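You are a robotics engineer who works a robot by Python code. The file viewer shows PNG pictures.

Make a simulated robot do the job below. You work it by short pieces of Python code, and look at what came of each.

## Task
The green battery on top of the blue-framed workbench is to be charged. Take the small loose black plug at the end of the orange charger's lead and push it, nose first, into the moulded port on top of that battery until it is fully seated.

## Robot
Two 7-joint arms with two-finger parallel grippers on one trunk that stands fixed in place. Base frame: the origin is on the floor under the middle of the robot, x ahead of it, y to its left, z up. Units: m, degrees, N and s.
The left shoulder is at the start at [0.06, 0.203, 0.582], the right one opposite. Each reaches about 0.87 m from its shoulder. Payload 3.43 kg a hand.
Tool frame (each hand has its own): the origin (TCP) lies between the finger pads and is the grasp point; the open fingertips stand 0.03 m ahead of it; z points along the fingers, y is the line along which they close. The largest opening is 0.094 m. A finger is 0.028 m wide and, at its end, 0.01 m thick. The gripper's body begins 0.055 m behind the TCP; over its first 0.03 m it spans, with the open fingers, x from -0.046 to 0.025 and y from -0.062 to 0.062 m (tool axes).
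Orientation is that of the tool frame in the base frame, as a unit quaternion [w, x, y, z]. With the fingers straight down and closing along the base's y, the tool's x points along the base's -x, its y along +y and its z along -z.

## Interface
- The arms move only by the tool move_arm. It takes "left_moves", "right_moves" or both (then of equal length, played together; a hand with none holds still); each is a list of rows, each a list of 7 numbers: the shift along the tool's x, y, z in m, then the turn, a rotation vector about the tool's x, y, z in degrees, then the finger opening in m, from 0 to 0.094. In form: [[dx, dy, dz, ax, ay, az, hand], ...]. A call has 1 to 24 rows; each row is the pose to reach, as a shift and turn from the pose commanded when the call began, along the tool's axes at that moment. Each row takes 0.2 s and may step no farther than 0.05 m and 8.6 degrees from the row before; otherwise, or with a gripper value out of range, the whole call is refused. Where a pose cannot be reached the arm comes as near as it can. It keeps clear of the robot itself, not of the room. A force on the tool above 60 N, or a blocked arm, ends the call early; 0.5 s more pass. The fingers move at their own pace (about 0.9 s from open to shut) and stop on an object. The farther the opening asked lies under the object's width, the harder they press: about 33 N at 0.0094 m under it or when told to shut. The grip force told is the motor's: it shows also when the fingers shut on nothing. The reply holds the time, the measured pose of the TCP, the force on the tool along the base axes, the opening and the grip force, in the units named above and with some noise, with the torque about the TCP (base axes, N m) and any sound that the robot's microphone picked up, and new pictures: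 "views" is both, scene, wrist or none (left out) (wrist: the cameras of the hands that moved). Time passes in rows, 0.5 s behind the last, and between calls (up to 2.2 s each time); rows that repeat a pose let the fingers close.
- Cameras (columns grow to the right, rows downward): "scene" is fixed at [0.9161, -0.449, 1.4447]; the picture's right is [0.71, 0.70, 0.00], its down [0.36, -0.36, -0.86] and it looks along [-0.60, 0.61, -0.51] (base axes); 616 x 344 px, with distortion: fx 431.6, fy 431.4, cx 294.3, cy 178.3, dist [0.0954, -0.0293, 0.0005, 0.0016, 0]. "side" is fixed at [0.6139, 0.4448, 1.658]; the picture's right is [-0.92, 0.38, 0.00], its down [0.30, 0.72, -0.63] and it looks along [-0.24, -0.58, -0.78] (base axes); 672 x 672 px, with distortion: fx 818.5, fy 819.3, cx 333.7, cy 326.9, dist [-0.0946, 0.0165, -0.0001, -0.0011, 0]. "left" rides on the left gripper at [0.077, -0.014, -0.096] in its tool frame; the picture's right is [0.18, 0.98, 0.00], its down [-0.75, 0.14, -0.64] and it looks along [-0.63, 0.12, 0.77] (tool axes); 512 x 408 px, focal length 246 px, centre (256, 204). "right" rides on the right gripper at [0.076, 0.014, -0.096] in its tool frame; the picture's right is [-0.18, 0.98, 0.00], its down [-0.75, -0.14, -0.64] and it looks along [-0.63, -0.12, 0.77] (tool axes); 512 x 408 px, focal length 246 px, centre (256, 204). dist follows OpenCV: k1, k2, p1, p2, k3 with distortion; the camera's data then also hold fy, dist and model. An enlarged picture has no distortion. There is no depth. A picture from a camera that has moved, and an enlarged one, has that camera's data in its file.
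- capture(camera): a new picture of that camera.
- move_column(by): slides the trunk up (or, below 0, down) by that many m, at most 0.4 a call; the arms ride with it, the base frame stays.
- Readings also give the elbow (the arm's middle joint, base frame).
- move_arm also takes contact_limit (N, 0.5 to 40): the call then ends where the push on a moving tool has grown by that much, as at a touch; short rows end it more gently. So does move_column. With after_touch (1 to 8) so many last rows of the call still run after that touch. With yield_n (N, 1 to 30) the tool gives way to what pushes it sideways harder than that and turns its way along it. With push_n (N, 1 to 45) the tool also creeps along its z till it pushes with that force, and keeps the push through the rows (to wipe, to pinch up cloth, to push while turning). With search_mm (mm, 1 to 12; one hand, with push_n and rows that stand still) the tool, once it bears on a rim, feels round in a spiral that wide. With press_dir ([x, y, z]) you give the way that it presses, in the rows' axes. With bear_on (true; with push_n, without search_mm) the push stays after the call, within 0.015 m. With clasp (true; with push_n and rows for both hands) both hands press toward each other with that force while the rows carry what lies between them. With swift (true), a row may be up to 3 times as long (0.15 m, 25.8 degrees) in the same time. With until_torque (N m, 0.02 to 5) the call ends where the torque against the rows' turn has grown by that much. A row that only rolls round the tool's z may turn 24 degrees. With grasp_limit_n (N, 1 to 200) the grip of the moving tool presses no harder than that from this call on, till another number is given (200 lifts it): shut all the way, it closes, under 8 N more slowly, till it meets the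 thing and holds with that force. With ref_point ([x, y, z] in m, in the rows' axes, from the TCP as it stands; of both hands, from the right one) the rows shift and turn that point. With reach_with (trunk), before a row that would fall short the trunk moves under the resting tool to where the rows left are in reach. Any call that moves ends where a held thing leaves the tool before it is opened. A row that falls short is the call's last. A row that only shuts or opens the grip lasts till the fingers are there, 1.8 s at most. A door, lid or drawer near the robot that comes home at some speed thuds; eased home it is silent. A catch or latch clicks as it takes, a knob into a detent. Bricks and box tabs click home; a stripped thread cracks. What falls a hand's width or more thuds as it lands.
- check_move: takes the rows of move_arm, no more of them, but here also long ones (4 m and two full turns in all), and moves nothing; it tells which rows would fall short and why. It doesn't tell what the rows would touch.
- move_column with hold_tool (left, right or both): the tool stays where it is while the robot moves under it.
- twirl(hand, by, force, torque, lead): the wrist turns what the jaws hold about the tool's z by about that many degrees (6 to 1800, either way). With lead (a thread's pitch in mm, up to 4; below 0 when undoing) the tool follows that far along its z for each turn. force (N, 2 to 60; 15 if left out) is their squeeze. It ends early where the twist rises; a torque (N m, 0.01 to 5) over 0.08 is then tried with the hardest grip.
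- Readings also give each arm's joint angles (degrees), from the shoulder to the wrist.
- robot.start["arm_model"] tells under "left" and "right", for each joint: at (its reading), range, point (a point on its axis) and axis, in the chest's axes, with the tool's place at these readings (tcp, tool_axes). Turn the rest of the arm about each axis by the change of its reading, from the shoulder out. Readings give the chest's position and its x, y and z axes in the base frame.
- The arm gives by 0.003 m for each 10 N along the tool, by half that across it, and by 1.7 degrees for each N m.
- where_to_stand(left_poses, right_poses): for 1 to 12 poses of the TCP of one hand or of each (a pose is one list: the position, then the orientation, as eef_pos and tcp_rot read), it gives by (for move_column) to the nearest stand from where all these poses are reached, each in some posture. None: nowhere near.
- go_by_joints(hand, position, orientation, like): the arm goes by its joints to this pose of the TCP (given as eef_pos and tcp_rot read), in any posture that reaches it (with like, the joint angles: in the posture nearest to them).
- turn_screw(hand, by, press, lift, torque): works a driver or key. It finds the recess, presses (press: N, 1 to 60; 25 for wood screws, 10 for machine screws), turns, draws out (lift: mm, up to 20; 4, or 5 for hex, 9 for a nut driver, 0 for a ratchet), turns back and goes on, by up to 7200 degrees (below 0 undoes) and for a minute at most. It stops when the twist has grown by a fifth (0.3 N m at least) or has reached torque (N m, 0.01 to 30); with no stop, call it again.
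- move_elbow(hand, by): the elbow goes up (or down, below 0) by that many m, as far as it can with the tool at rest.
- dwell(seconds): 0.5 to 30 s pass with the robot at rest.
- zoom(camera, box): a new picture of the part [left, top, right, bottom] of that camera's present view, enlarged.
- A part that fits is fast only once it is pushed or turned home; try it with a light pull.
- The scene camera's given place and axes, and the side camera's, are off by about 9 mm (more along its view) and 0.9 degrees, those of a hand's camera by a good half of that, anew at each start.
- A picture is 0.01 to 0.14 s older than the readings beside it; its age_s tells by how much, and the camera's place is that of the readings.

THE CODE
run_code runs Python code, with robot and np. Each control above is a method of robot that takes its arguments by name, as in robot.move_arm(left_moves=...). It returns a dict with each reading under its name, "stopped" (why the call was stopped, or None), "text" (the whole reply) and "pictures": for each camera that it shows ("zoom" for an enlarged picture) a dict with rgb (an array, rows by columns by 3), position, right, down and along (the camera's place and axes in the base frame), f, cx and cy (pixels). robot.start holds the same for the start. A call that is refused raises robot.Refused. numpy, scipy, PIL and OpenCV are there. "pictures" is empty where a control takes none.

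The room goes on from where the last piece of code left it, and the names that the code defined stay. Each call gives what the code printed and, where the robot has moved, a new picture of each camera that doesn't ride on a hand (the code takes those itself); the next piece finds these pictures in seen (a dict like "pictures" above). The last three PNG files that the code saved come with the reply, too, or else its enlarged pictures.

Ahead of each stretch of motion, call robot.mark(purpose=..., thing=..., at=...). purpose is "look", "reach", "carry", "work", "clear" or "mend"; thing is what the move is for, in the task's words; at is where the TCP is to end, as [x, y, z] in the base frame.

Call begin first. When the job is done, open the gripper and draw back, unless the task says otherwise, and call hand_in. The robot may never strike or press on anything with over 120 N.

Request:
begin()

```text
The code runs in /workdir/runs/start0.
time: 0.0
left_eef_pos: [0.4246, 0.2026, 0.8565]
left_tcp_rot: [-0.001, -0.001, 1.0, 0.0]
left_wrist_force: [0.0, -0.2, -0.1]
left_moment: [0.03, -0.01, -0.02]
left_gripper_width: 0.0938
left_gripper_force: 0.1
left_joint angles: [-22.7, 11.5, 2.3, 62.5, -20.3, 113.4, 18.0]
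left_elbow: [0.1545, 0.277, 0.9059]
right_eef_pos: [0.4237, -0.2017, 0.8583]
right_tcp_rot: [0.0, 0.0, 1.0, 0.0]
right_wrist_force: [0.6, 0.2, 0.7]
right_moment: [-0.01, 0.04, -0.01]
right_gripper_width: 0.094
right_gripper_force: 0.1
right_joint angles: [-46.5, 12.8, -29.8, 62.2, -13.9, 112.0, 12.3]
right_elbow: [0.1459, -0.2557, 0.9142]
trunk travel left (down, up): [-0.137, 0.113]
chest position: [0.0008, 0.0002, 0.581]
chest axes: [[1.0, 0.0, -0.002], [0.0, 1.0, -0.0001], [0.002, 0.0001, 1.0]]
at 0 s; pictures: scene, side
```

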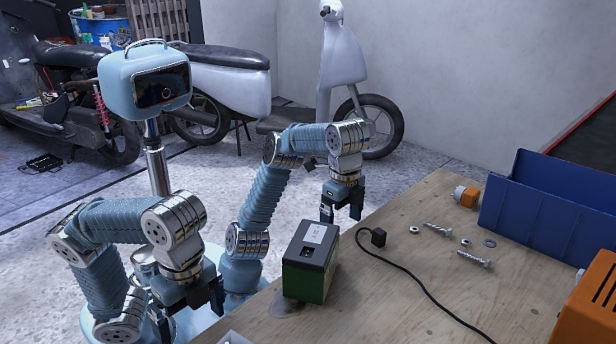

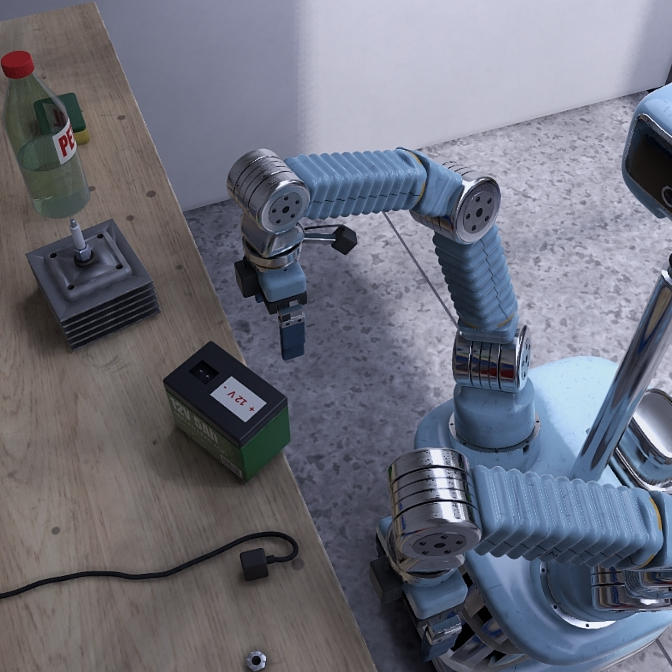

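```python
from PIL import Image
print(robot.start.keys())
for k,v in robot.start['pictures'].items(): print(k,{a:b for a,b in v.items() if a!='rgb'})
print(robot.start['arm_model'])
z1=robot.zoom(camera='side',box=[150,325,310,485])
z2=robot.zoom(camera='side',box=[205,505,315,615])
z3=robot.zoom(camera='scene',box=[340,205,410,265])
for z in (z1,z2,z3):
    print({a:(b if a!='rgb' else b.shape) for a,b in z['pictures']['zoom'].items()})
```

```text
dict_keys(['stopped', 'text', 'time', 'left_eef_pos', 'left_tcp_rot', 'left_wrist_force', 'left_moment', 'left_gripper_width', 'left_gripper_force', 'left_joint angles', 'left_elbow', 'right_eef_pos', 'right_tcp_rot', 'right_wrist_force', 'right_moment', 'right_gripper_width', 'right_gripper_force', 'right_joint angles', 'right_elbow', 'trunk travel left (down, up)', 'chest position', 'chest axes', 'pictures', 'arm_model'])
scene {'position': array([ 0.9161, -0.449 ,  1.4447]), 'right': array([0.7127, 0.7015, 0.    ]), 'down': array([ 0.3577, -0.3634, -0.8602]), 'along': array([-0.6034,  0.613 , -0.51  ]), 'f': 431.6, 'cx': 294.3, 'cy': 178.3, 'fy': 431.4, 'dist': array([ 0.0954, -0.0293,  0.0005,  0.0016,  0.    ]), 'model': 'radial', 'age_s': 0.125}
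right {'position': array([ 0.3468, -0.1872,  0.9546]), 'right': array([ 1.843e-01,  9.828e-01, -7.000e-04]), 'down': array([ 0.754 , -0.141 ,  0.6417]), 'along': array([ 0.6306, -0.1187, -0.767 ]), 'f': 246.3, 'cx': 256.0, 'cy': 204.0, 'age_s': 0.11}
left {'position': array([0.3477, 0.1882, 0.9534]), 'right': array([-1.852e-01,  9.827e-01, -6.000e-04]), 'down': array([0.7545, 0.1426, 0.6405]), 'along': array([ 0.6296,  0.1182, -0.7679]), 'f': 246.3, 'cx': 256.0, 'cy': 204.0, 'age_s': 0.133}
side {'position': array([0.6139, 0.4448, 1.658 ]), 'right': array([-0.9231,  0.3846,  0.    ]), 'down': array([ 0.2982,  0.7157, -0.6315]), 'along': array([-0.2429, -0.583 , -0.7753]), 'f': 818.5, 'cx': 333.7, 'cy': 326.9, 'fy': 819.3, 'dist': array([-0.0946,  0.0165, -0.0001, -0.0011,  0.    ]), 'model': 'radial', 'age_s': 0.132}
{'left': {'at': [-22.73, 11.47, 2.26, 62.53, -20.31, 113.36, 18.05], 'range': [[-129.0, 129.0], [-84.0, 118.0], [-147.0, 147.0], [2.0, 147.0], [-164.0, 164.0], [-115.0, 115.0], [-172.0, 172.0]], 'point': [[0.0592, 0.1473, -0.1509], [0.0589, 0.2028, 0.0012], [0.0775, 0.2299, 0.0987], [0.1536, 0.2766, 0.3248], [0.2329, 0.264, 0.3966], [0.4207, 0.2028, 0.4826], [0.4209, 0.2028, 0.4126]], 'axis': [[-0.0018, 0.3428, 0.9394], [0.387, 0.8664, -0.3155], [-0.1815, -0.2638, -0.9474], [0.4223, 0.8491, -0.3174], [-0.8717, 0.2844, -0.3991], [0.3098, 0.9508, 0.0009], [-0.0029, 0.0, 1.0]], 'slides': [False, False, False, False, False, False, False], 'tcp': [0.4213, 0.2028, 0.2776], 'tool_axes': [[-1.0, 0.0, -0.0029], [0.0, 1.0, 0.0], [0.0029, 0.0, -1.0]]}, 'right': {'at': [-46.49, 12.77, -29.79, 62.21, -13.91, 111.98, 12.34], 'range': [[-129.0, 129.0], [-84.0, 118.0], [-147.0, 147.0], [2.0, 147.0], [-164.0, 164.0], [-115.0, 115.0], [-172.0, 172.0]], 'point': [[0.0592, -0.1473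, -0.1509], [0.0589, -0.2029, 0.0012], [0.0743, -0.2218, 0.1012], [0.1449, -0.2542, 0.3314], [0.2254, -0.2455, 0.4026], [0.4202, -0.2028, 0.4839], [0.4205, -0.2028, 0.4139]], 'axis': [[0.0018, 0.343, -0.9394], [-0.7258, 0.6467, 0.2347], [0.1503, -0.1838, 0.9714], [-0.2964, 0.929, 0.2217], [0.9045, 0.1984, 0.3776], [-0.2139, 0.9769, -0.001], [0.0038, -0.0002, -1.0]], 'slides': [False, False, False, False, False, False, False], 'tcp': [0.421, -0.2028, 0.2789], 'tool_axes': [[-1.0, -0.0002, -0.0038], [-0.0002, 1.0, -0.0002], [0.0038, -0.0002, -1.0]]}}
{'position': array([0.6139, 0.4448, 1.658 ]), 'right': array([-0.9231,  0.3846,  0.    ]), 'down': array([ 0.2982,  0.7157, -0.6315]), 'along': array([-0.2429, -0.583 , -0.7753]), 'f': 3409.4, 'cx': 770.7, 'cy': 8.3, 'age_s': 0.132, 'rgb': (672, 672, 3)}
{'position': array([0.6139, 0.4448, 1.658 ]), 'right': array([-0.9231,  0.3846,  0.    ]), 'down': array([ 0.2982,  0.7157, -0.6315]), 'along': array([-0.2429, -0.583 , -0.7753]), 'f': 4865.4, 'cx': 778.9, 'cy': -1062.7, 'age_s': 0.132, 'rgb': (672, 672, 3)}
{'position': array([ 0.9161, -0.449 ,  1.4447]), 'right': array([0.7127, 0.7015, 0.    ]), 'down': array([ 0.3577, -0.3634, -0.8602]), 'along': array([-0.6034,  0.613 , -0.51  ]), 'f': 2499.9, 'cx': -155.9, 'cy': -153.4, 'age_s': 0.125, 'rgb': (346, 616, 3)}
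at 0 s; pictures: 002_zoom.png, 003_zoom.png, 004_zoom.png
```

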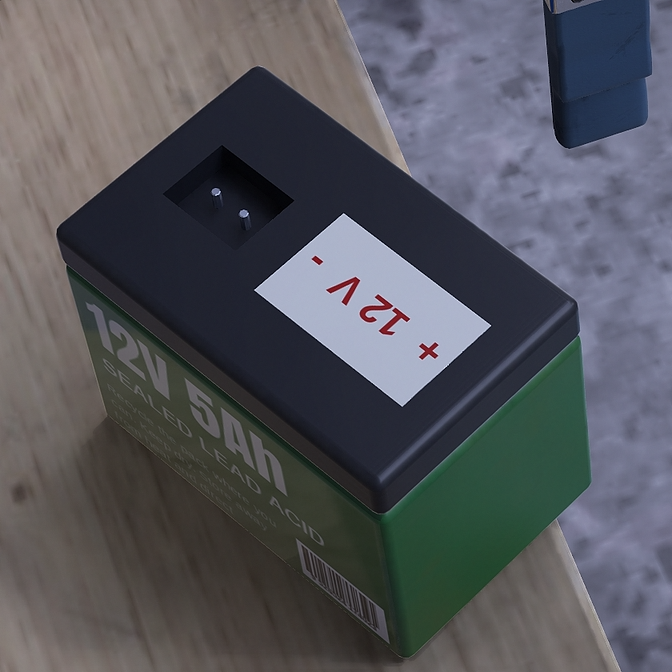

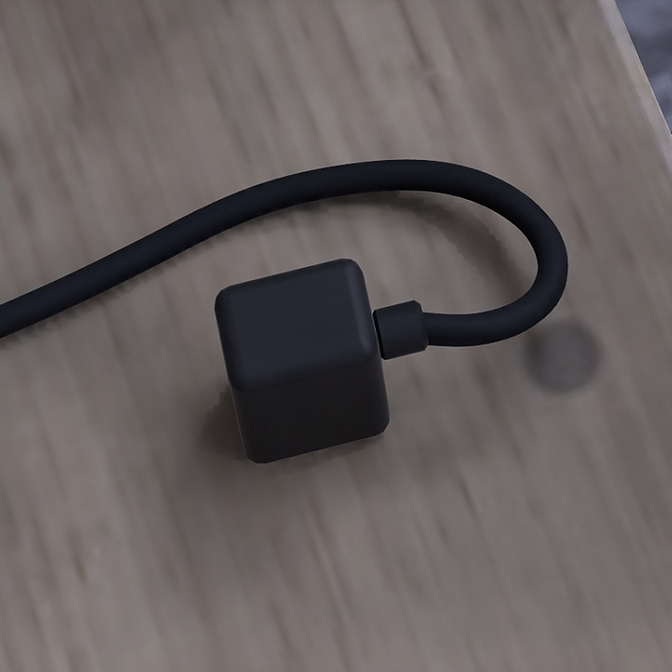

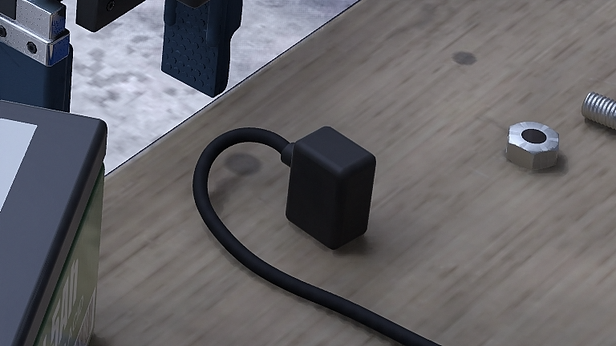

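```python
cl=robot.capture(camera='left'); cr=robot.capture(camera='right')
Image.fromarray(cl['pictures']['left']['rgb']).resize((1024,816),Image.LANCZOS).save('l.png')
Image.fromarray(cr['pictures']['right']['rgb']).resize((1024,816),Image.LANCZOS).save('r.png')
z4=robot.zoom(camera='scene',box=[265,210,365,310])
Image.fromarray(z4['pictures']['zoom']['rgb']).save('z4.png')
print({a:(b if a!='rgb' else b.shape) for a,b in z4['pictures']['zoom'].items()})
```

```text
{'position': array([ 0.9161, -0.449 ,  1.4447]), 'right': array([0.7127, 0.7015, 0.    ]), 'down': array([ 0.3577, -0.3634, -0.8602]), 'along': array([-0.6034,  0.613 , -0.51  ]), 'f': 1512.0, 'cx': 235.9, 'cy': -110.9, 'age_s': 0.125, 'rgb': (346, 616, 3)}
at 0 s; pictures: l.png, r.png, z4.png
```

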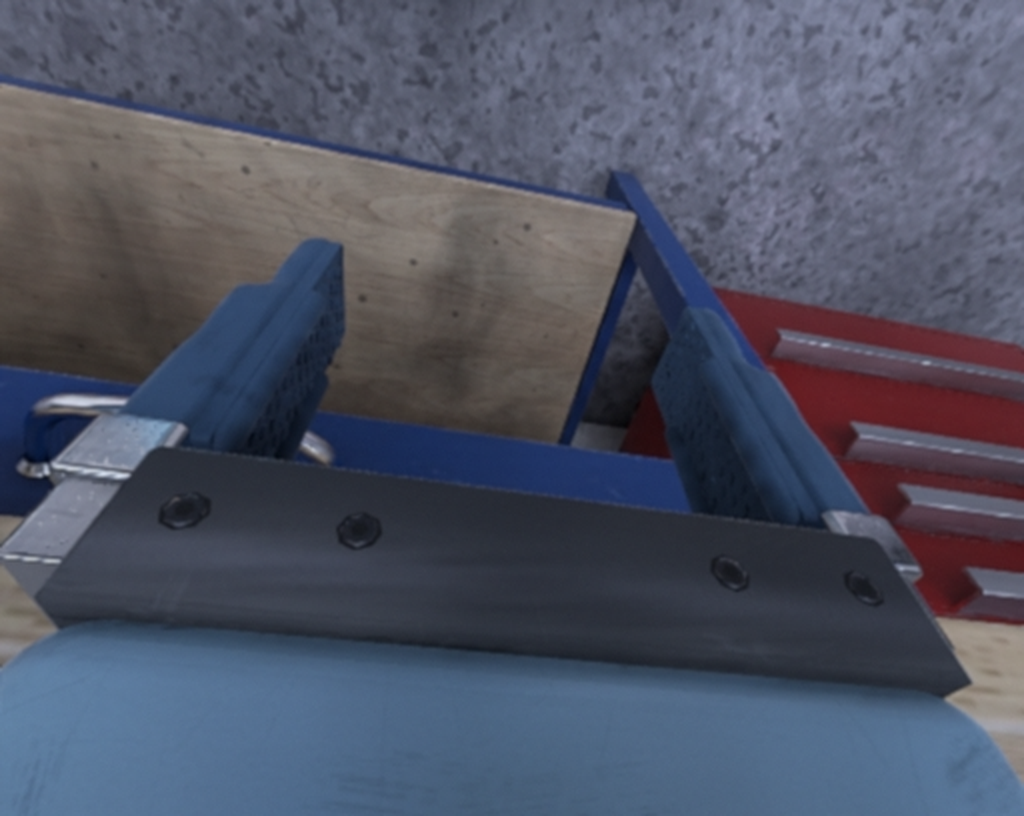

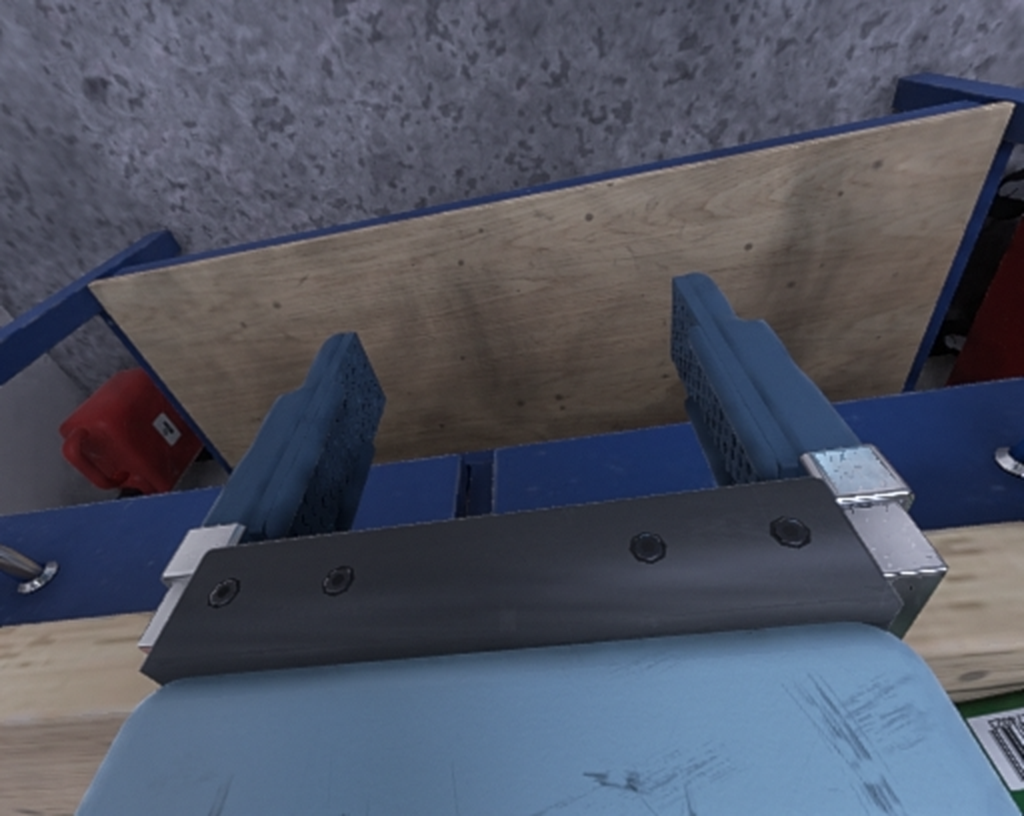

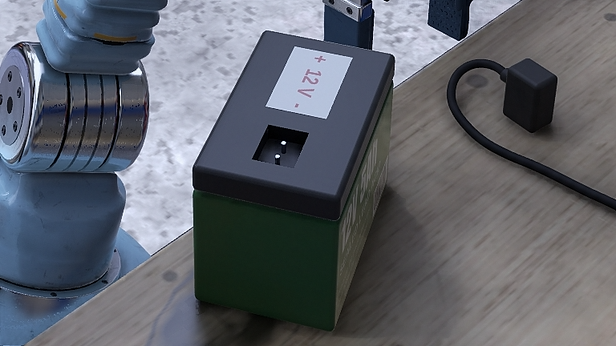

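```python
import cv2
from scipy.spatial.transform import Rotation as Rot
def ray(p,u,v):
    if 'dist' in p:
        K=np.array([[p['f'],0,p['cx']],[0,p.get('fy',p['f']),p['cy']],[0,0,1]])
        x,y=cv2.undistortPoints(np.array([[[u,v]]],float),K,np.array(p['dist']))[0,0]
    else:
        x,y=(u-p['cx'])/p['f'],(v-p['cy'])/p['f']
    d=np.array(p['along'])+x*np.array(p['right'])+y*np.array(p['down'])
    return np.array(p['position']),d/np.linalg.norm(d)
def tri(*rs):
    A=np.zeros((3,3));b=np.zeros(3)
    for o,d in rs:
        M=np.eye(3)-np.outer(d,d);A+=M;b+=M@o
    x=np.linalg.solve(A,b)
    return x,[np.linalg.norm(np.cross(x-o,d)) for o,d in rs]
def onz(p,u,v,z):
    o,d=ray(p,u,v);return o+d*(z-o[2])/d[2]
def proj(p,X):
    X=np.atleast_2d(X)-p['position']
    c=np.stack([X@p['right'],X@p['down'],X@p['along']],1)
    if 'dist' in p:
        K=np.array([[p['f'],0,p['cx']],[0,p.get('fy',p['f']),p['cy']],[0,0,1]])
        return cv2.projectPoints(c,np.zeros(3),np.zeros(3),K,np.array(p['dist']))[0][:,0]
    return np.stack([p['cx']+p['f']*c[:,0]/c[:,2],p['cy']+p['f']*c[:,1]/c[:,2]],1)
np.set_printoptions(precision=4,suppress=True)
Z1,Z2,Z3,Z4=[z['pictures']['zoom'] for z in (z1,z2,z3,z4)]
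pairs={'lab1':((344,213),(266,107)),'lab2':((255,290),(327,119)),'lab3':((402,406),(352,57)),'lab4':((491,325),(295,46)),
'port1':((222,145),(252,159)),'port2':((163,194),(295,168)),'port3':((237,250),(309,132)),'port4':((294,200),(267,124)),'pin1':((216,191),(277,156)),'pin2':((245,213),(283,143))}
for k,(a,b) in pairs.items(): print(k,*tri(ray(Z1,*a),ray(Z4,*b)))
print('plug top',*tri(ray(Z2,296,322),ray(Z3,333,149)))
zz=[robot.zoom(camera='side',box=[175,345,235,405]),robot.zoom(camera='scene',box=[285,240,330,265]),robot.zoom(camera='scene',box=[355,222,405,252])]
for i,z in enumerate(zz):
    a=z['pictures']['zoom']['rgb'].astype(float)/255
    Image.fromarray((np.clip(a**0.5*1.2,0,1)*255).astype('uint8')).save(f'a{i}.png')
    print({a:(b if a!='rgb' else b.shape) for a,b in z['pictures']['zoom'].items() if a in('f','cx','cy')})
```

```text
lab1 [ 0.5266 -0.0366  0.9896] [np.float64(0.0030167681417456703), np.float64(0.003016768141745545)]
lab2 [ 0.5533 -0.0232  0.9898] [np.float64(0.0031824899150939777), np.float64(0.003182489915094104)]
lab3 [0.5312 0.0209 0.9905] [np.float64(0.0027009681615869463), np.float64(0.0027009681615869814)]
lab4 [0.5048 0.0078 0.9905] [np.float64(0.0027392152362925907), np.float64(0.0027392152362926037)]
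port1 [ 0.5477 -0.0679  0.9894] [np.float64(0.0029226753936984606), np.float64(0.0029226753936983456)]
port2 [ 0.5655 -0.0589  0.9895] [np.float64(0.0032728081118712253), np.float64(0.0032728081118713493)]
port3 [ 0.5537 -0.0361  0.9898] [np.float64(0.0030371813013668454), np.float64(0.0030371813013668593)]
port4 [ 0.5361 -0.0453  0.9896] [np.float64(0.002532350576900555), np.float64(0.002532350576900547)]
pin1 [ 0.5529 -0.0567  0.9873] [np.float64(0.002868706917803399), np.float64(0.002868706917803387)]
pin2 [ 0.5483 -0.0479  0.987 ] [np.float64(0.0029231153754100607), np.float64(0.00292311537541016)]
plug top [0.5667 0.132  0.9393] [np.float64(0.002964487055060054), np.float64(0.002964487055060193)]
{'f': 9094.9, 'cx': 1769.7, 'cy': -200.1}
{'f': 5931.2, 'cx': 127.2, 'cy': -843.2}
{'f': 4986.2, 'cx': -675.3, 'cy': -500.9}
at 0 s; pictures: a0.png, a1.png, a2.png
```

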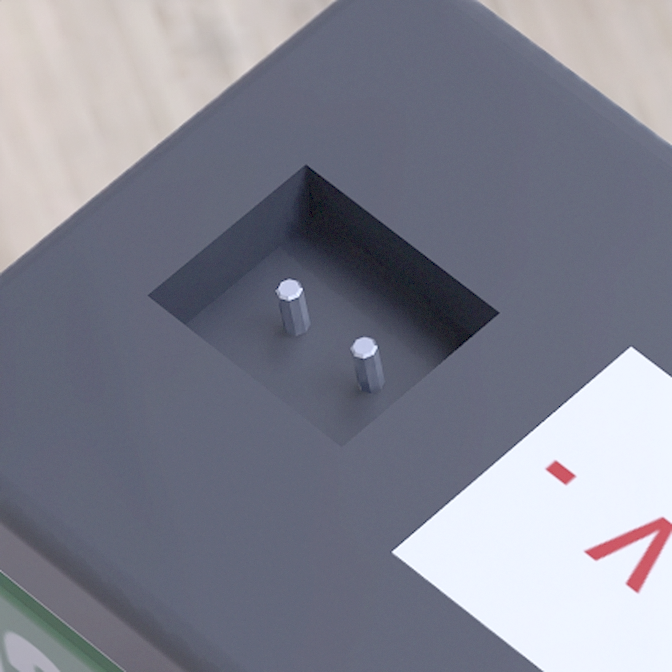

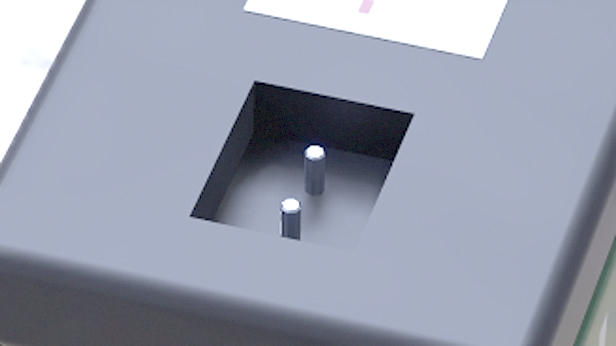

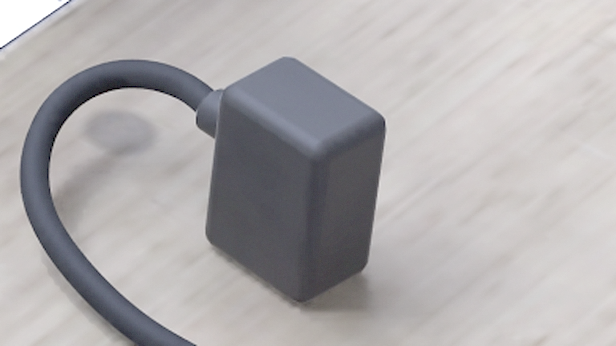

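```python
A0,A1,A2=[z['pictures']['zoom'] for z in zz]
pp={'+x-y':((211,289),(316,158)),'-x-y':((355,256),(219,91)),'-x+y':((379,354),(288,54)),'+x+y':((231,392),(388,119)),'b+x+y':((249,467),(368,266))}
for k,(a,b) in pp.items(): print(k,*tri(ray(Z2,*a),ray(A2,*b)))
print('knot',*tri(ray(Z2,563,357),ray(A2,118,131)))
pp={'p1':((306,164),(190,216)),'p2':((148,295),(358,250)),'p3':((342,446),(414,114)),'p4':((499,313),(254,81)),'pin1':((289,289),(290,205)),'pin2':((363,347),(315,152)),'pin2b':((371,384),(314,188))}
for k,(a,b) in pp.items(): print(k,*tri(ray(A0,*a),ray(A1,*b)))
ff=[robot.zoom(camera='side',box=[225,250,345,370]),robot.zoom(camera='side',box=[365,552,485,672]),robot.zoom(camera='scene',box=[290,170,400,232]),robot.zoom(camera='scene',box=[120,265,260,344])]
FF=[z['pictures']['zoom'] for z in ff]
Image.fromarray(FF[0]['rgb']).save('f0.png');Image.fromarray(FF[1]['rgb']).save('f1.png')
Image.fromarray(np.vstack([FF[2]['rgb'],FF[3]['rgb']])).save('f2.png')
print(FF[2]['rgb'].shape)
```

```text
+x-y [0.5771 0.1217 0.9391] [np.float64(0.0029340968348016915), np.float64(0.0029340968348014057)]
-x-y [0.5549 0.1254 0.9391] [np.float64(0.0032402692479291118), np.float64(0.0032402692479290792)]
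-x+y [0.5569 0.1418 0.939 ] [np.float64(0.0033892694654093156), np.float64(0.003389269465409231)]
+x+y [0.5795 0.1386 0.9391] [np.float64(0.0029450759731777095), np.float64(0.002945075973177597)]
b+x+y [0.5794 0.1383 0.9083] [np.float64(0.003166027468621822), np.float64(0.0031660274686217136)]
knot [0.5267 0.14   0.9071] [np.float64(0.0029659913323676224), np.float64(0.0029659913323677655)]
p1 [ 0.5477 -0.068   0.9893] [np.float64(0.002937203986866779), np.float64(0.0029372039868666914)]
p2 [ 0.5655 -0.0589  0.9896] [np.float64(0.0031888030623438784), np.float64(0.003188803062343829)]
p3 [ 0.554  -0.0364  0.9894] [np.float64(0.0030003157066161943), np.float64(0.003000315706616176)]
p4 [ 0.5364 -0.0451  0.9893] [np.float64(0.002829878148921065), np.float64(0.002829878148921213)]
pin1 [ 0.553  -0.0566  0.9872] [np.float64(0.0028950558974916714), np.float64(0.002895055897491727)]
pin2 [ 0.5487 -0.0477  0.9873] [np.float64(0.0028938601260978733), np.float64(0.0028938601260979266)]
pin2b [ 0.5486 -0.0477  0.9816] [np.float64(0.002849509835196068), np.float64(0.002849509835195957)]
(346, 616, 3)
at 0 s; pictures: f0.png, f1.png, f2.png
```

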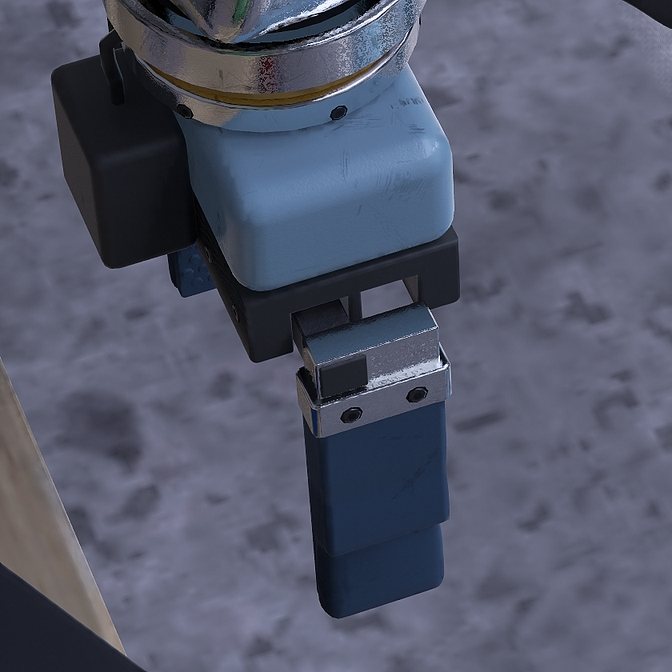

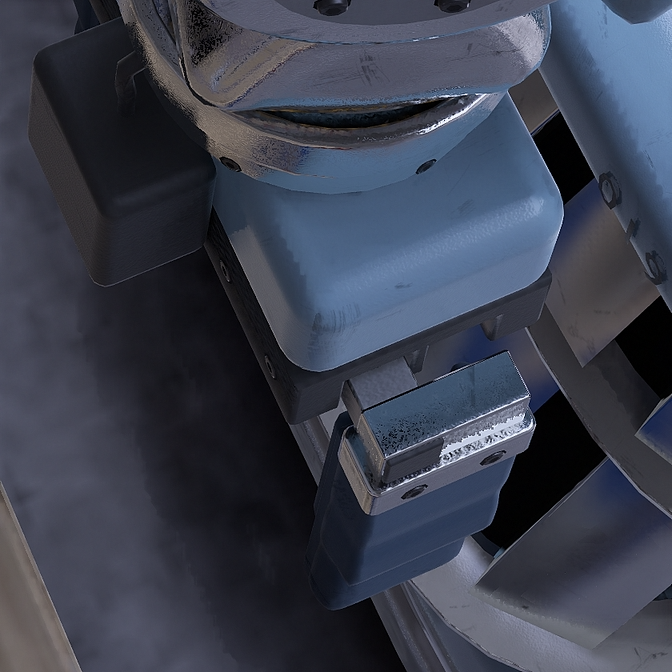

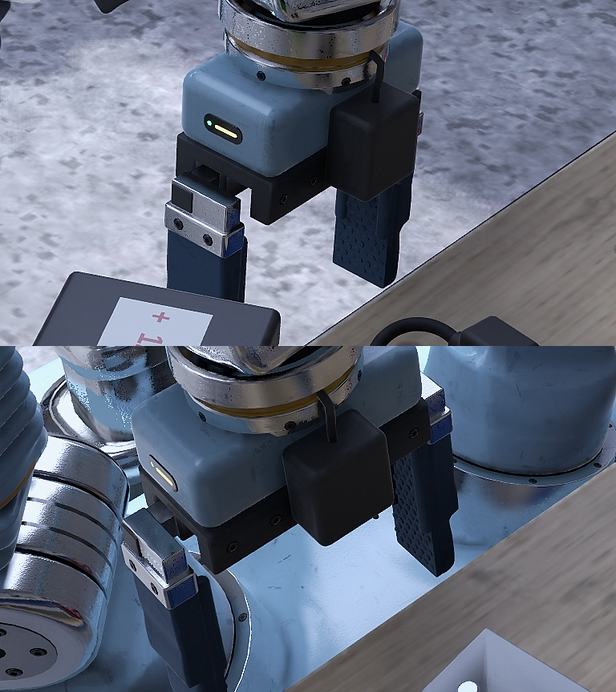

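```python
def RR(q): return Rot.from_quat([q[1],q[2],q[3],q[0]]).as_matrix()
def QQ(R):
    q=Rot.from_matrix(R).as_quat(); return [float(q[3]),float(q[0]),float(q[1]),float(q[2])]
S=robot.start
def fing(st,h):
    p=np.array(st[h+'_eef_pos']);R=RR(st[h+'_tcp_rot']);w=st[h+'_gripper_width']/2
    out=[]
    for s in(-1,1):
        out.append(np.array([p+R@np.array([x,s*y,0.03]) for x,y in((-.014,w),(.014,w),(.014,w+.01),(-.014,w+.01))]))
    return out
def overlay(pic,polys,sc=1,gam=1,col=(255,255,0)):
    im=cv2.resize((((pic['rgb']/255.)**gam)*255).astype('uint8'),None,fx=sc,fy=sc,interpolation=cv2.INTER_CUBIC)
    for P in polys:
        uv=(proj(pic,P)+0.5)*sc-0.5
        cv2.polylines(im,[np.round(uv*16).astype(np.int32)],True,col,1,cv2.LINE_AA,4)
    return im
for i,h in enumerate(['right','left','left','right']):
    print(i,h,[proj(FF[i],P).round(1).tolist() for P in fing(S,h)])
Image.fromarray(overlay(FF[0],fing(S,'right'),gam=.6)).save('f0.png')
Image.fromarray(overlay(FF[1],fing(S,'left'),gam=.6)).save('f1.png')
Image.fromarray(np.vstack([overlay(FF[2],fing(S,'left'),2,.6),overlay(FF[3],fing(S,'right'),2,.6)])).save('f2.png')
```

```text
0 right [[[172.0, 326.0], [282.4, 291.8], [268.2, 262.9], [158.3, 296.7]], [[308.6, 617.5], [423.9, 579.7], [439.8, 612.1], [323.9, 650.4]]]
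1 left [[[96.3, 149.0], [225.5, 95.4], [203.3, 50.6], [74.9, 103.4]], [[312.2, 608.8], [448.3, 547.8], [473.9, 599.6], [337.0, 661.5]]]
2 left [[[234.5, 396.2], [182.2, 365.8], [166.0, 376.7], [218.3, 407.5]], [[376.5, 296.8], [324.9, 269.6], [339.1, 260.0], [390.7, 286.8]]]
3 right [[[235.0, 376.4], [195.6, 333.5], [172.7, 348.8], [211.8, 392.5]], [[434.9, 237.5], [394.1, 200.6], [413.5, 187.6], [454.4, 223.9]]]
at 0 s; pictures: f0.png, f1.png, f2.png
```

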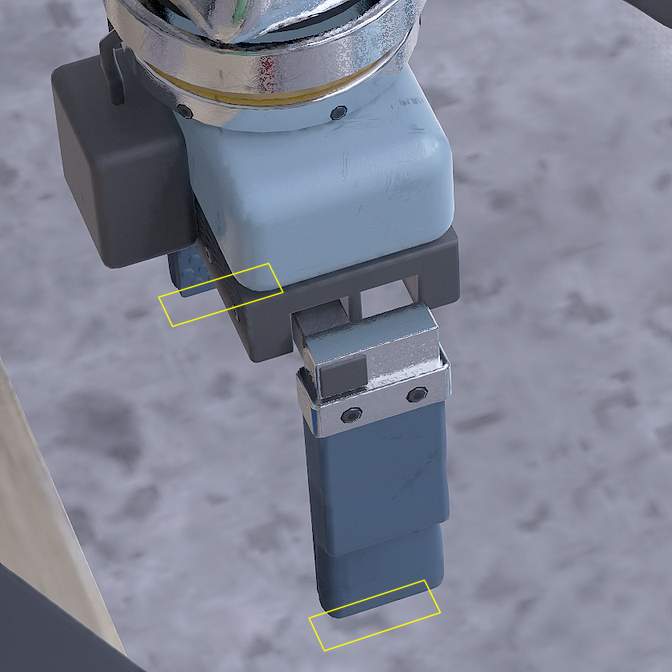

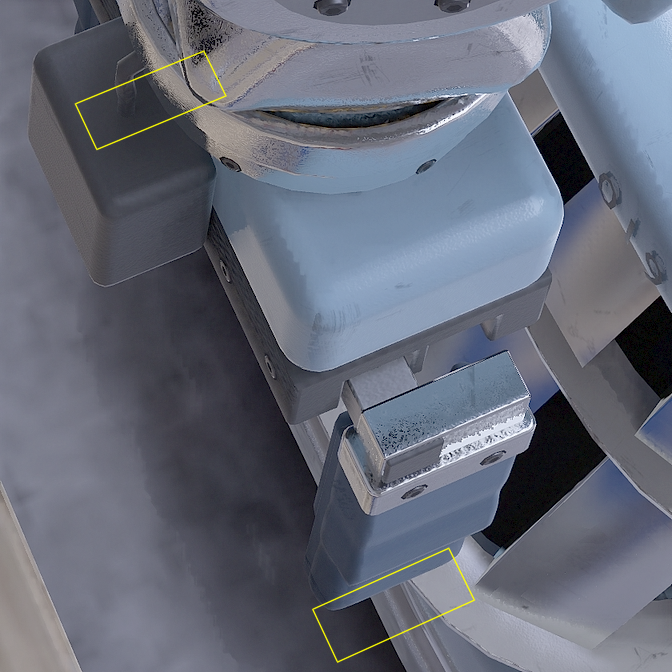

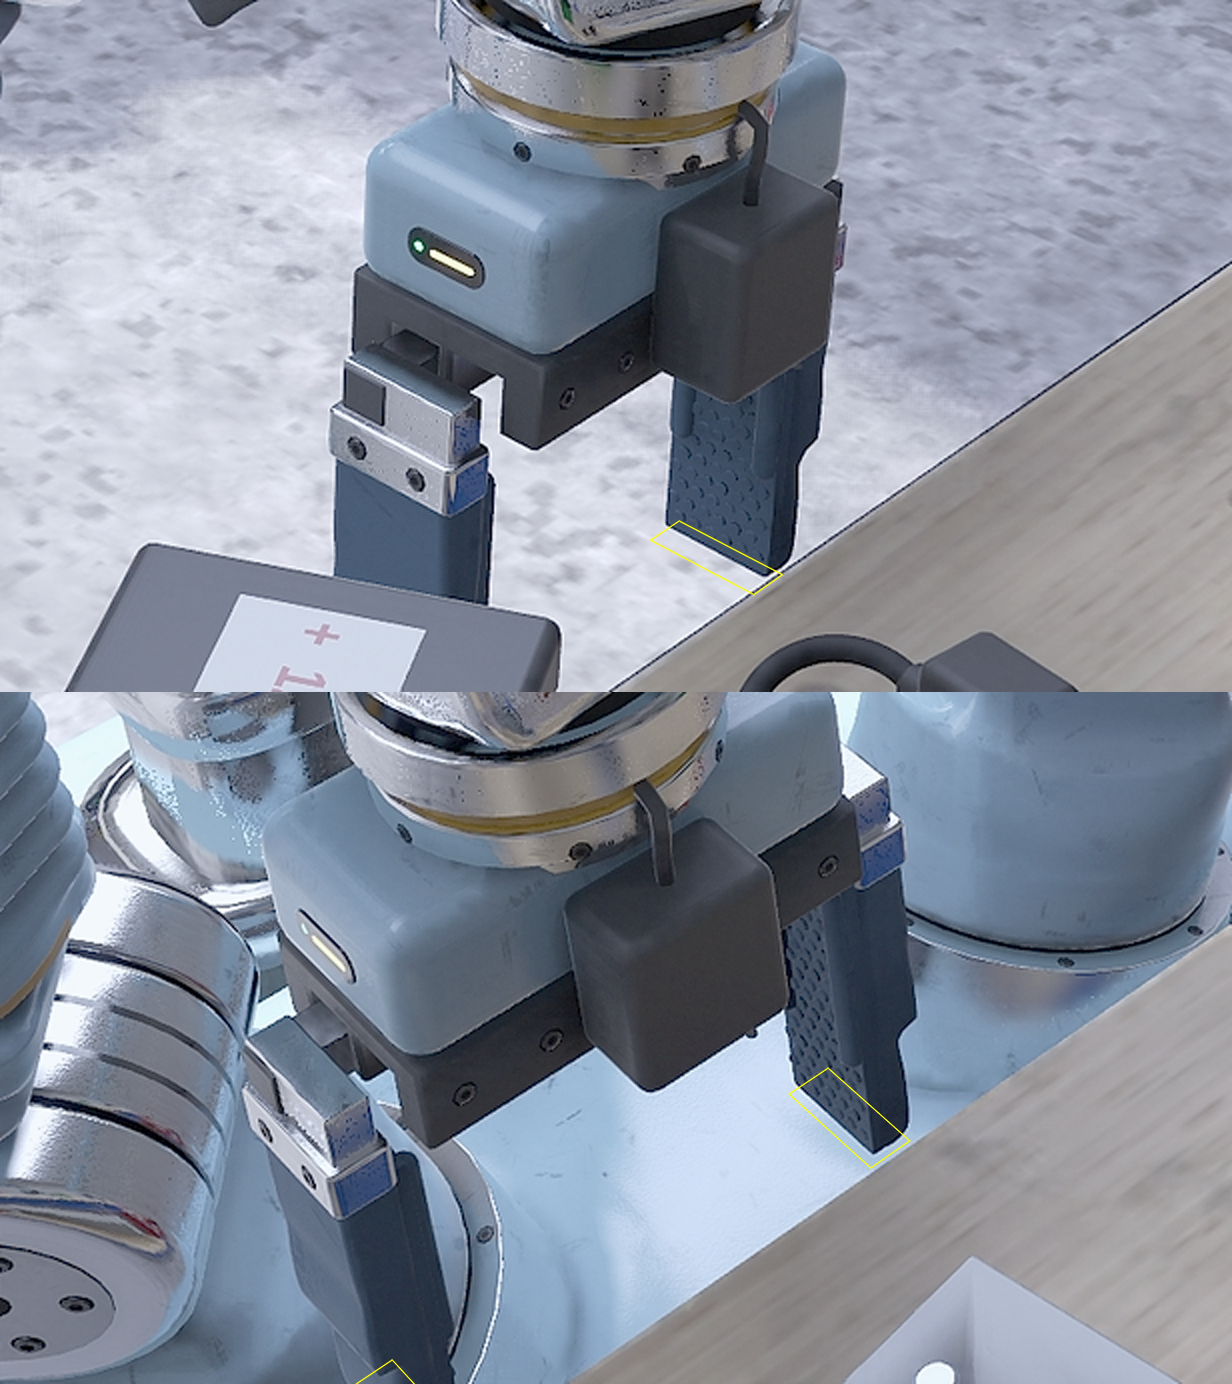

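```python
from scipy.optimize import least_squares
def corr(p,c):
    q=dict(p);R=Rot.from_rotvec(c[3:]).as_matrix()
    q['position']=p['position']+c[:3]
    for k in('right','down','along'): q[k]=R@p[k]
    return q
def cname(p): return 0 if p['position'][1]>0 else 1
# average the pose readings
rd=[robot.capture(camera='left') for _ in range(4)]
print([r.get('left_eef_pos') for r in rd])
def pose(st,h): return np.array(st[h+'_eef_pos']),RR(st[h+'_tcp_rot']),st[h+'_gripper_width']/2
PL,PR=pose(S,'left'),pose(S,'right')
# hand obs: pic,pose,kind,sx,sy(tool),uv,sigma px
HO=[(FF[0],PR,'fs',-1,1,(351,414)),(FF[0],PR,'fs',1,1,(417,395)),(FF[0],PR,'rs',-1,1,(184,111)),(FF[0],PR,'rs',1,1,(338,112)),
(FF[1],PL,'fs',-1,1,(414,491)),(FF[1],PL,'fs',1,1,(493,458)),(FF[1],PL,'rs',-1,1,(230,163)),(FF[1],PL,'rs',1,1,(426,166)),
(FF[2],PL,'fs',1,-1,(178,223.5)),(FF[2],PL,'fs',-1,-1,(208,239.5)),(FF[2],PL,'rs',1,-1,(261,76)),(FF[2],PL,'rs',-1,-1,(346,81)),
(FF[3],PR,'fs',1,-1,(132,220)),(FF[3],PR,'fs',-1,-1,(154,243)),(FF[3],PR,'rs',1,-1,(202,70.5)),(FF[3],PR,'rs',-1,-1,(290,80)),(FF[3],PR,'rs',-1,1,(360,28)),
(FF[2],PL,'tip',-1,1,(385,289)),(FF[2],PL,'tip',1,1,(333,262)),(FF[3],PR,'tip',-1,1,(437,231)),(FF[3],PR,'tip',1,1,(397,195))]
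TIE=[((Z1,a),(Z4,b)) for k,(a,b) in pairs.items() if 'lab' in k]+[((A0,a),(A1,b)) for k,(a,b) in pp.items() if k!='pin2b']+[((Z2,(563,357)),(A2,(118,131)))]
def hp(kind,sx,sy,w,m):
    if kind=='fs': return np.array([sx*m[0],sy*(w+m[1]),m[2]])
    if kind=='rs': return np.array([sx*m[3],sy*m[3],m[4]])
    if kind=='tip': return np.array([sx*.014,sy*w,.03])
def res(x):
    C=[x[:6],x[6:12]];m=x[12:17];r=[]
    for p,(P,R,w),kind,sx,sy,uv in HO:
        X=P+R@hp(kind,sx,sy,w,m);q=corr(p,C[cname(p)])
        r+=list((proj(q,X)[0]-uv)/p['f']*np.linalg.norm(X-q['position'])/0.0007)
    zs=[]
    for (p,a),(q,b) in TIE:
        r1,r2=ray(corr(p,C[0]),*a),ray(corr(q,C[1]),*b)
        n=np.cross(r1[1],r2[1]);r.append((r1[0]-r2[0])@n/np.linalg.norm(n)/0.0004);zs.append(tri(r1,r2)[0][2])
    zs=np.array(zs[:8]);r+=list((zs-zs.mean())/0.0003)
    for c in C: r+=list(c[:3]/0.007)+list(c[3:]/0.01)
    return np.array(r)
sol=least_squares(res,np.r_[np.zeros(12),.008,.02,-.03,.025,-.11],x_scale=0.01)
print(sol.x,sol.fun.round(1))
CC=[sol.x[:6],sol.x[6:12]];HM=sol.x[12:]
def cp(p): return corr(p,CC[cname(p)])
def T2(p,a,q,b): return tri(ray(cp(p),*a),ray(cp(q),*b))
port=np.array([T2(A0,a,A1,b)[0] for k,(a,b) in pp.items()]);print(port,port[:4].mean(0))
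pg={'+x-y':((211,289),(316,158)),'-x-y':((355,256),(219,91)),'-x+y':((379,354),(288,54)),'+x+y':((231,392),(388,119))}
plug=np.array([T2(Z2,a,A2,b)[0] for a,b in pg.values()]);print(plug,plug.mean(0))
print('knot',T2(Z2,(563,357),A2,(118,131)))
zt=T2(Z2,(563,357),A2,(118,131))[0][2]
SD=cp(S['pictures']['side']);SC=cp(S['pictures']['scene'])
print('edge',onz(SD,369,670,zt),onz(SD,185,213,zt))
print('cable',[onz(SC,u,v,zt+.003) for u,v in((385,260),(410,274),(435,302),(470,325),(497,343))],'charger',onz(SC,553,343,zt+.05),'nut',onz(SD,256,660,zt))
print('bat',[onz(cp(Z1),u,v,port[0,2]) for u,v in((258,63),(53,232),(382,490),(582,300))])
```

```text
[None, None, None, None]
[-0.0223  0.0003  0.0073  0.0093 -0.0273  0.0024 -0.0265 -0.0109 -0.0224
  0.0185 -0.0092 -0.0157  0.0073  0.0174 -0.048   0.0166 -0.0922] [ -5.    0.7  -5.4  -0.1   4.6   7.4   2.9  -7.1  -1.8   6.1  -2.1   5.6
   4.    5.   -0.2 -15.    5.1  -2.    4.9  -2.2  -3.2  -5.5 -12.    9.4
  -0.9   0.   -0.5   0.2   9.6 -14.9  -8.4   5.3  -3.1   7.6   1.3  -0.6
   0.5  -0.9   2.1   1.5   0.2   0.4  -1.7  -0.3   0.4  -1.9   0.3   0.6
   0.6   0.    1.1   0.8   2.6  -0.9   0.5   0.8   0.1  -0.1   1.2  -0.5
  -1.3  -3.2   0.    1.    0.9  -2.7   0.2  -3.8  -1.6  -3.2   1.9  -0.9
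  -1.6]
[[ 0.5415 -0.072   0.9792]
 [ 0.5592 -0.0632  0.9796]
 [ 0.5476 -0.0403  0.979 ]
 [ 0.53   -0.0488  0.9788]
 [ 0.5468 -0.0606  0.977 ]
 [ 0.5424 -0.0516  0.977 ]
 [ 0.5424 -0.0513  0.9714]] [ 0.5446 -0.056   0.9791]
[[0.5712 0.1207 0.9287]
 [0.5489 0.1246 0.9284]
 [0.5509 0.1414 0.9283]
 [0.5736 0.1379 0.9286]] [0.5611 0.1311 0.9285]
knot (array([0.5213, 0.1404, 0.8966]), [np.float64(0.000525880077962746), np.float64(0.0005258800779626719)])
edge [0.4984 0.2609 0.8966] [ 0.4863 -0.3788  0.8966]
cable [array([0.597 , 0.1   , 0.8996]), array([0.6476, 0.1   , 0.8996]), array([0.709 , 0.0714, 0.8996]), array([0.7677, 0.0667, 0.8996]), array([0.8084, 0.063 , 0.8996])] charger [0.8658 0.0687 0.9466] nut [0.5904 0.2125 0.8966]
bat [array([ 0.5257, -0.0929,  0.9792]), array([ 0.5873, -0.0631,  0.9792]), array([0.536 , 0.0374, 0.9792]), array([0.4752, 0.0067, 0.9792])]
at 0 s; pictures: none, as the robot has not moved
```

```python
def hp(kind,sx,sy,w,m):
    if kind=='fs': return np.array([sx*m[0],sy*(w+m[1]),m[2]])
    if kind=='rs':
        a=np.radians(sx)+m[5];return np.array([m[3]*np.cos(a),m[3]*np.sin(a),m[4]])
    if kind=='tip': return np.array([sx*.014,sy*w,.03])
HO0=list(HO)
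def res(x):
    C=[x[:6],x[6:12]];m=x[12:18];r=[]
    for p,(P,R,w),kind,sx,sy,uv in HO:
        X=P+R@hp(kind,sx,sy,w,m);q=corr(p,C[cname(p)])
        r+=list((proj(q,X)[0]-uv)/p['f']*np.linalg.norm(X-q['position'])/0.0007)
    zs=[]
    for (p,a),(q,b) in TIE:
        r1,r2=ray(corr(p,C[0]),*a),ray(corr(q,C[1]),*b)
        n=np.cross(r1[1],r2[1]);r.append((r1[0]-r2[0])@n/np.linalg.norm(n)/0.0004);zs.append(tri(r1,r2)[0][2])
    zs=np.array(zs[:8]);r+=list((zs-zs.mean())/0.0003)
    for c in C: r+=list(c[:3]/0.007)+list(c[3:]/0.01)
    return np.array(r)
best=None
for a0 in(240,300):
  for a1 in (240,300):
    angs=iter([120,60,120,60,a0,a0-60,a1,a1-60,a1-120])
    HO=[(p,ps,k,next(angs) if k=='rs' else sx,sy,uv) for p,ps,k,sx,sy,uv in HO0]
    s=least_squares(res,np.r_[np.zeros(12),.008,.02,-.03,.03,-.11,0],x_scale=0.01);print(a0,a1,s.cost)
    if best is None or s.cost<best[0].cost: best=(s,HO)
sol,HO=best
print(sol.x,sol.fun.round(1))
def report():
    global CC,HM,port,plug,zt,SD,SC
    CC=[sol.x[:6],sol.x[6:12]];HM=sol.x[12:]
    port=np.array([T2(A0,a,A1,b)[0] for k,(a,b) in pp.items()]);print(port,port[:4].mean(0))
    plug=np.array([T2(Z2,a,A2,b)[0] for a,b in pg.values()]);print(plug,plug.mean(0))
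    zt=T2(Z2,(563,357),A2,(118,131))[0][2];print('table',zt)
    SD=cp(S['pictures']['side']);SC=cp(S['pictures']['scene'])
report()
print('edge',onz(SD,369,670,zt),onz(SD,185,213,zt))
print('bat',[onz(cp(Z1),u,v,port[0,2]) for u,v in((258,63),(53,232),(382,490),(582,300))])
```

```text
240 240 7.504951208836064
240 300 1093.2456163415268
300 240 780.5939859751056
300 300 971.7724329248957
[ 0.0038  0.0092  0.0039  0.0018  0.0032  0.0056  0.0007  0.0046 -0.0011
 -0.0057 -0.0002  0.0047  0.0075  0.0167 -0.0486  0.0322 -0.107   0.4028] [ 0.1  0.3  0.1 -0.1  0.  -0.3  0.2  0.   0.1  0.4  0.1 -0.  -0.4  0.1
 -0.2 -0.1  0.5  0.1  0.2  0.   0.3 -0.3  0.4  0.1  0.1 -0.2 -0.1 -0.1
 -0.   0.2  0.1 -0.2  0.   0.4 -0.8 -0.3 -0.7 -0.5  0.2  0.6 -0.2 -0.
 -0.9 -0.9  1.  -0.1  0.  -0.7  0.   0.3  0.5  0.4  0.6 -0.2  0.1  0.7
  1.1 -0.2  0.4 -0.9 -1.   0.5  1.3  0.6  0.2  0.3  0.6  0.1  0.7 -0.2
 -0.6 -0.   0.5]
[[ 0.5487 -0.0661  0.9844]
 [ 0.5666 -0.0569  0.9846]
 [ 0.5548 -0.0343  0.9842]
 [ 0.5371 -0.0432  0.9842]
 [ 0.554  -0.0546  0.9821]
 [ 0.5496 -0.0457  0.9821]
 [ 0.5495 -0.0456  0.9765]] [ 0.5518 -0.0501  0.9844]
[[0.5766 0.1256 0.9318]
 [0.5542 0.1291 0.9317]
 [0.5561 0.1458 0.9314]
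 [0.579  0.1428 0.9316]] [0.5665 0.1358 0.9316]
table 0.8991106168434354
edge [0.5019 0.264  0.8991] [ 0.4911 -0.3802  0.8991]
bat [array([ 0.533 , -0.0876,  0.9844]), array([ 0.5943, -0.0561,  0.9844]), array([0.543 , 0.0431, 0.9844]), array([0.4822, 0.0111, 0.9844])]
at 0 s; pictures: none, as the robot has not moved
```

```python
def Rt(psi,th):
    psi,th=np.radians([psi,th]);u=np.array([np.cos(psi),np.sin(psi),0])
    z=np.sin(th)*u-np.cos(th)*np.array([0,0,1.]);y=np.cross([0,0,1.],u);return np.stack([np.cross(y,z),y,z],1)
def tcp_for(bottom,psi,th,h=0.013):
    R=Rt(psi,th);return np.array(bottom)+[0,0,h]-R@np.array([.014,0,.03]),R
pb=np.r_[plug.mean(0)[:2],zt];pc=port[:4].mean(0)
for th in(30,35,40,45,50,55):
    ps=[tcp_for(pb,-8.5,th),tcp_for(pb+[0,0,.11],-8.5,th),tcp_for(pc+[0,0,.03],-62.8,th),tcp_for(pc+[0,0,.012],-62.8,th),tcp_for(pc-[0,0,.008],-62.8,th)]
    print(th,[round(float(np.linalg.norm(p-0.205*R[:,2]-[.06,.203,.695])),3) for p,R in ps],robot.where_to_stand(left_poses=[list(p)+QQ(R) for p,R in ps])['text'])
# cable centre line: side picture points against the scene curve
cs=[(430,330),(480,328),(530,310),(553,265),(530,215),(480,187),(400,175),(300,190),(200,225),(100,275),(10,315)]
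cc=np.array([(290,153),(270,140),(248,135),(222,143),(205,163),(200,190),(210,220),(235,250),(270,276),(320,297),(370,318),(425,343)],float)
tt=np.linspace(0,len(cc)-1,300);cc=np.stack([np.interp(tt,range(len(cc)),cc[:,i]) for i in(0,1)],1)
for a in cs:
    c=[T2(Z2,a,Z3,b) for b in cc];c=[x for x in c if .895<x[0][2]<.935]
    if c: x=min(c,key=lambda x:x[1][0]);print(a,x[0],round(x[1][0],4))
```

```text
30 [0.589, 0.673, 0.719, 0.706, 0.691] by: None
35 [0.57, 0.655, 0.703, 0.689, 0.675] by: None
40 [0.55, 0.635, 0.686, 0.673, 0.658] by: None
45 [0.53, 0.616, 0.67, 0.656, 0.641] by: None
50 [0.509, 0.595, 0.652, 0.639, 0.624] by: None
55 [0.489, 0.575, 0.635, 0.621, 0.607] by: None
(430, 330) [0.546  0.1395 0.9182] 0.0
(480, 328) [0.5383 0.1416 0.9169] 0.0
(530, 310) [0.5297 0.1411 0.9151] 0.0
(553, 265) [0.5232 0.1341 0.9123] 0.0
(530, 215) [0.5236 0.1236 0.9097] 0.0003
(480, 187) [0.529 0.115 0.908] 0.0
(400, 175) [0.5433 0.12   0.9341] 0.0001
(300, 190) [0.5562 0.1015 0.9021] 0.0
(200, 225) [0.5734 0.1008 0.9014] 0.0001
(100, 275) [0.5916 0.1033 0.902 ] 0.0002
(10, 315) [0.6072 0.1047 0.903 ] 0.0
at 0 s; pictures: scene, side
```

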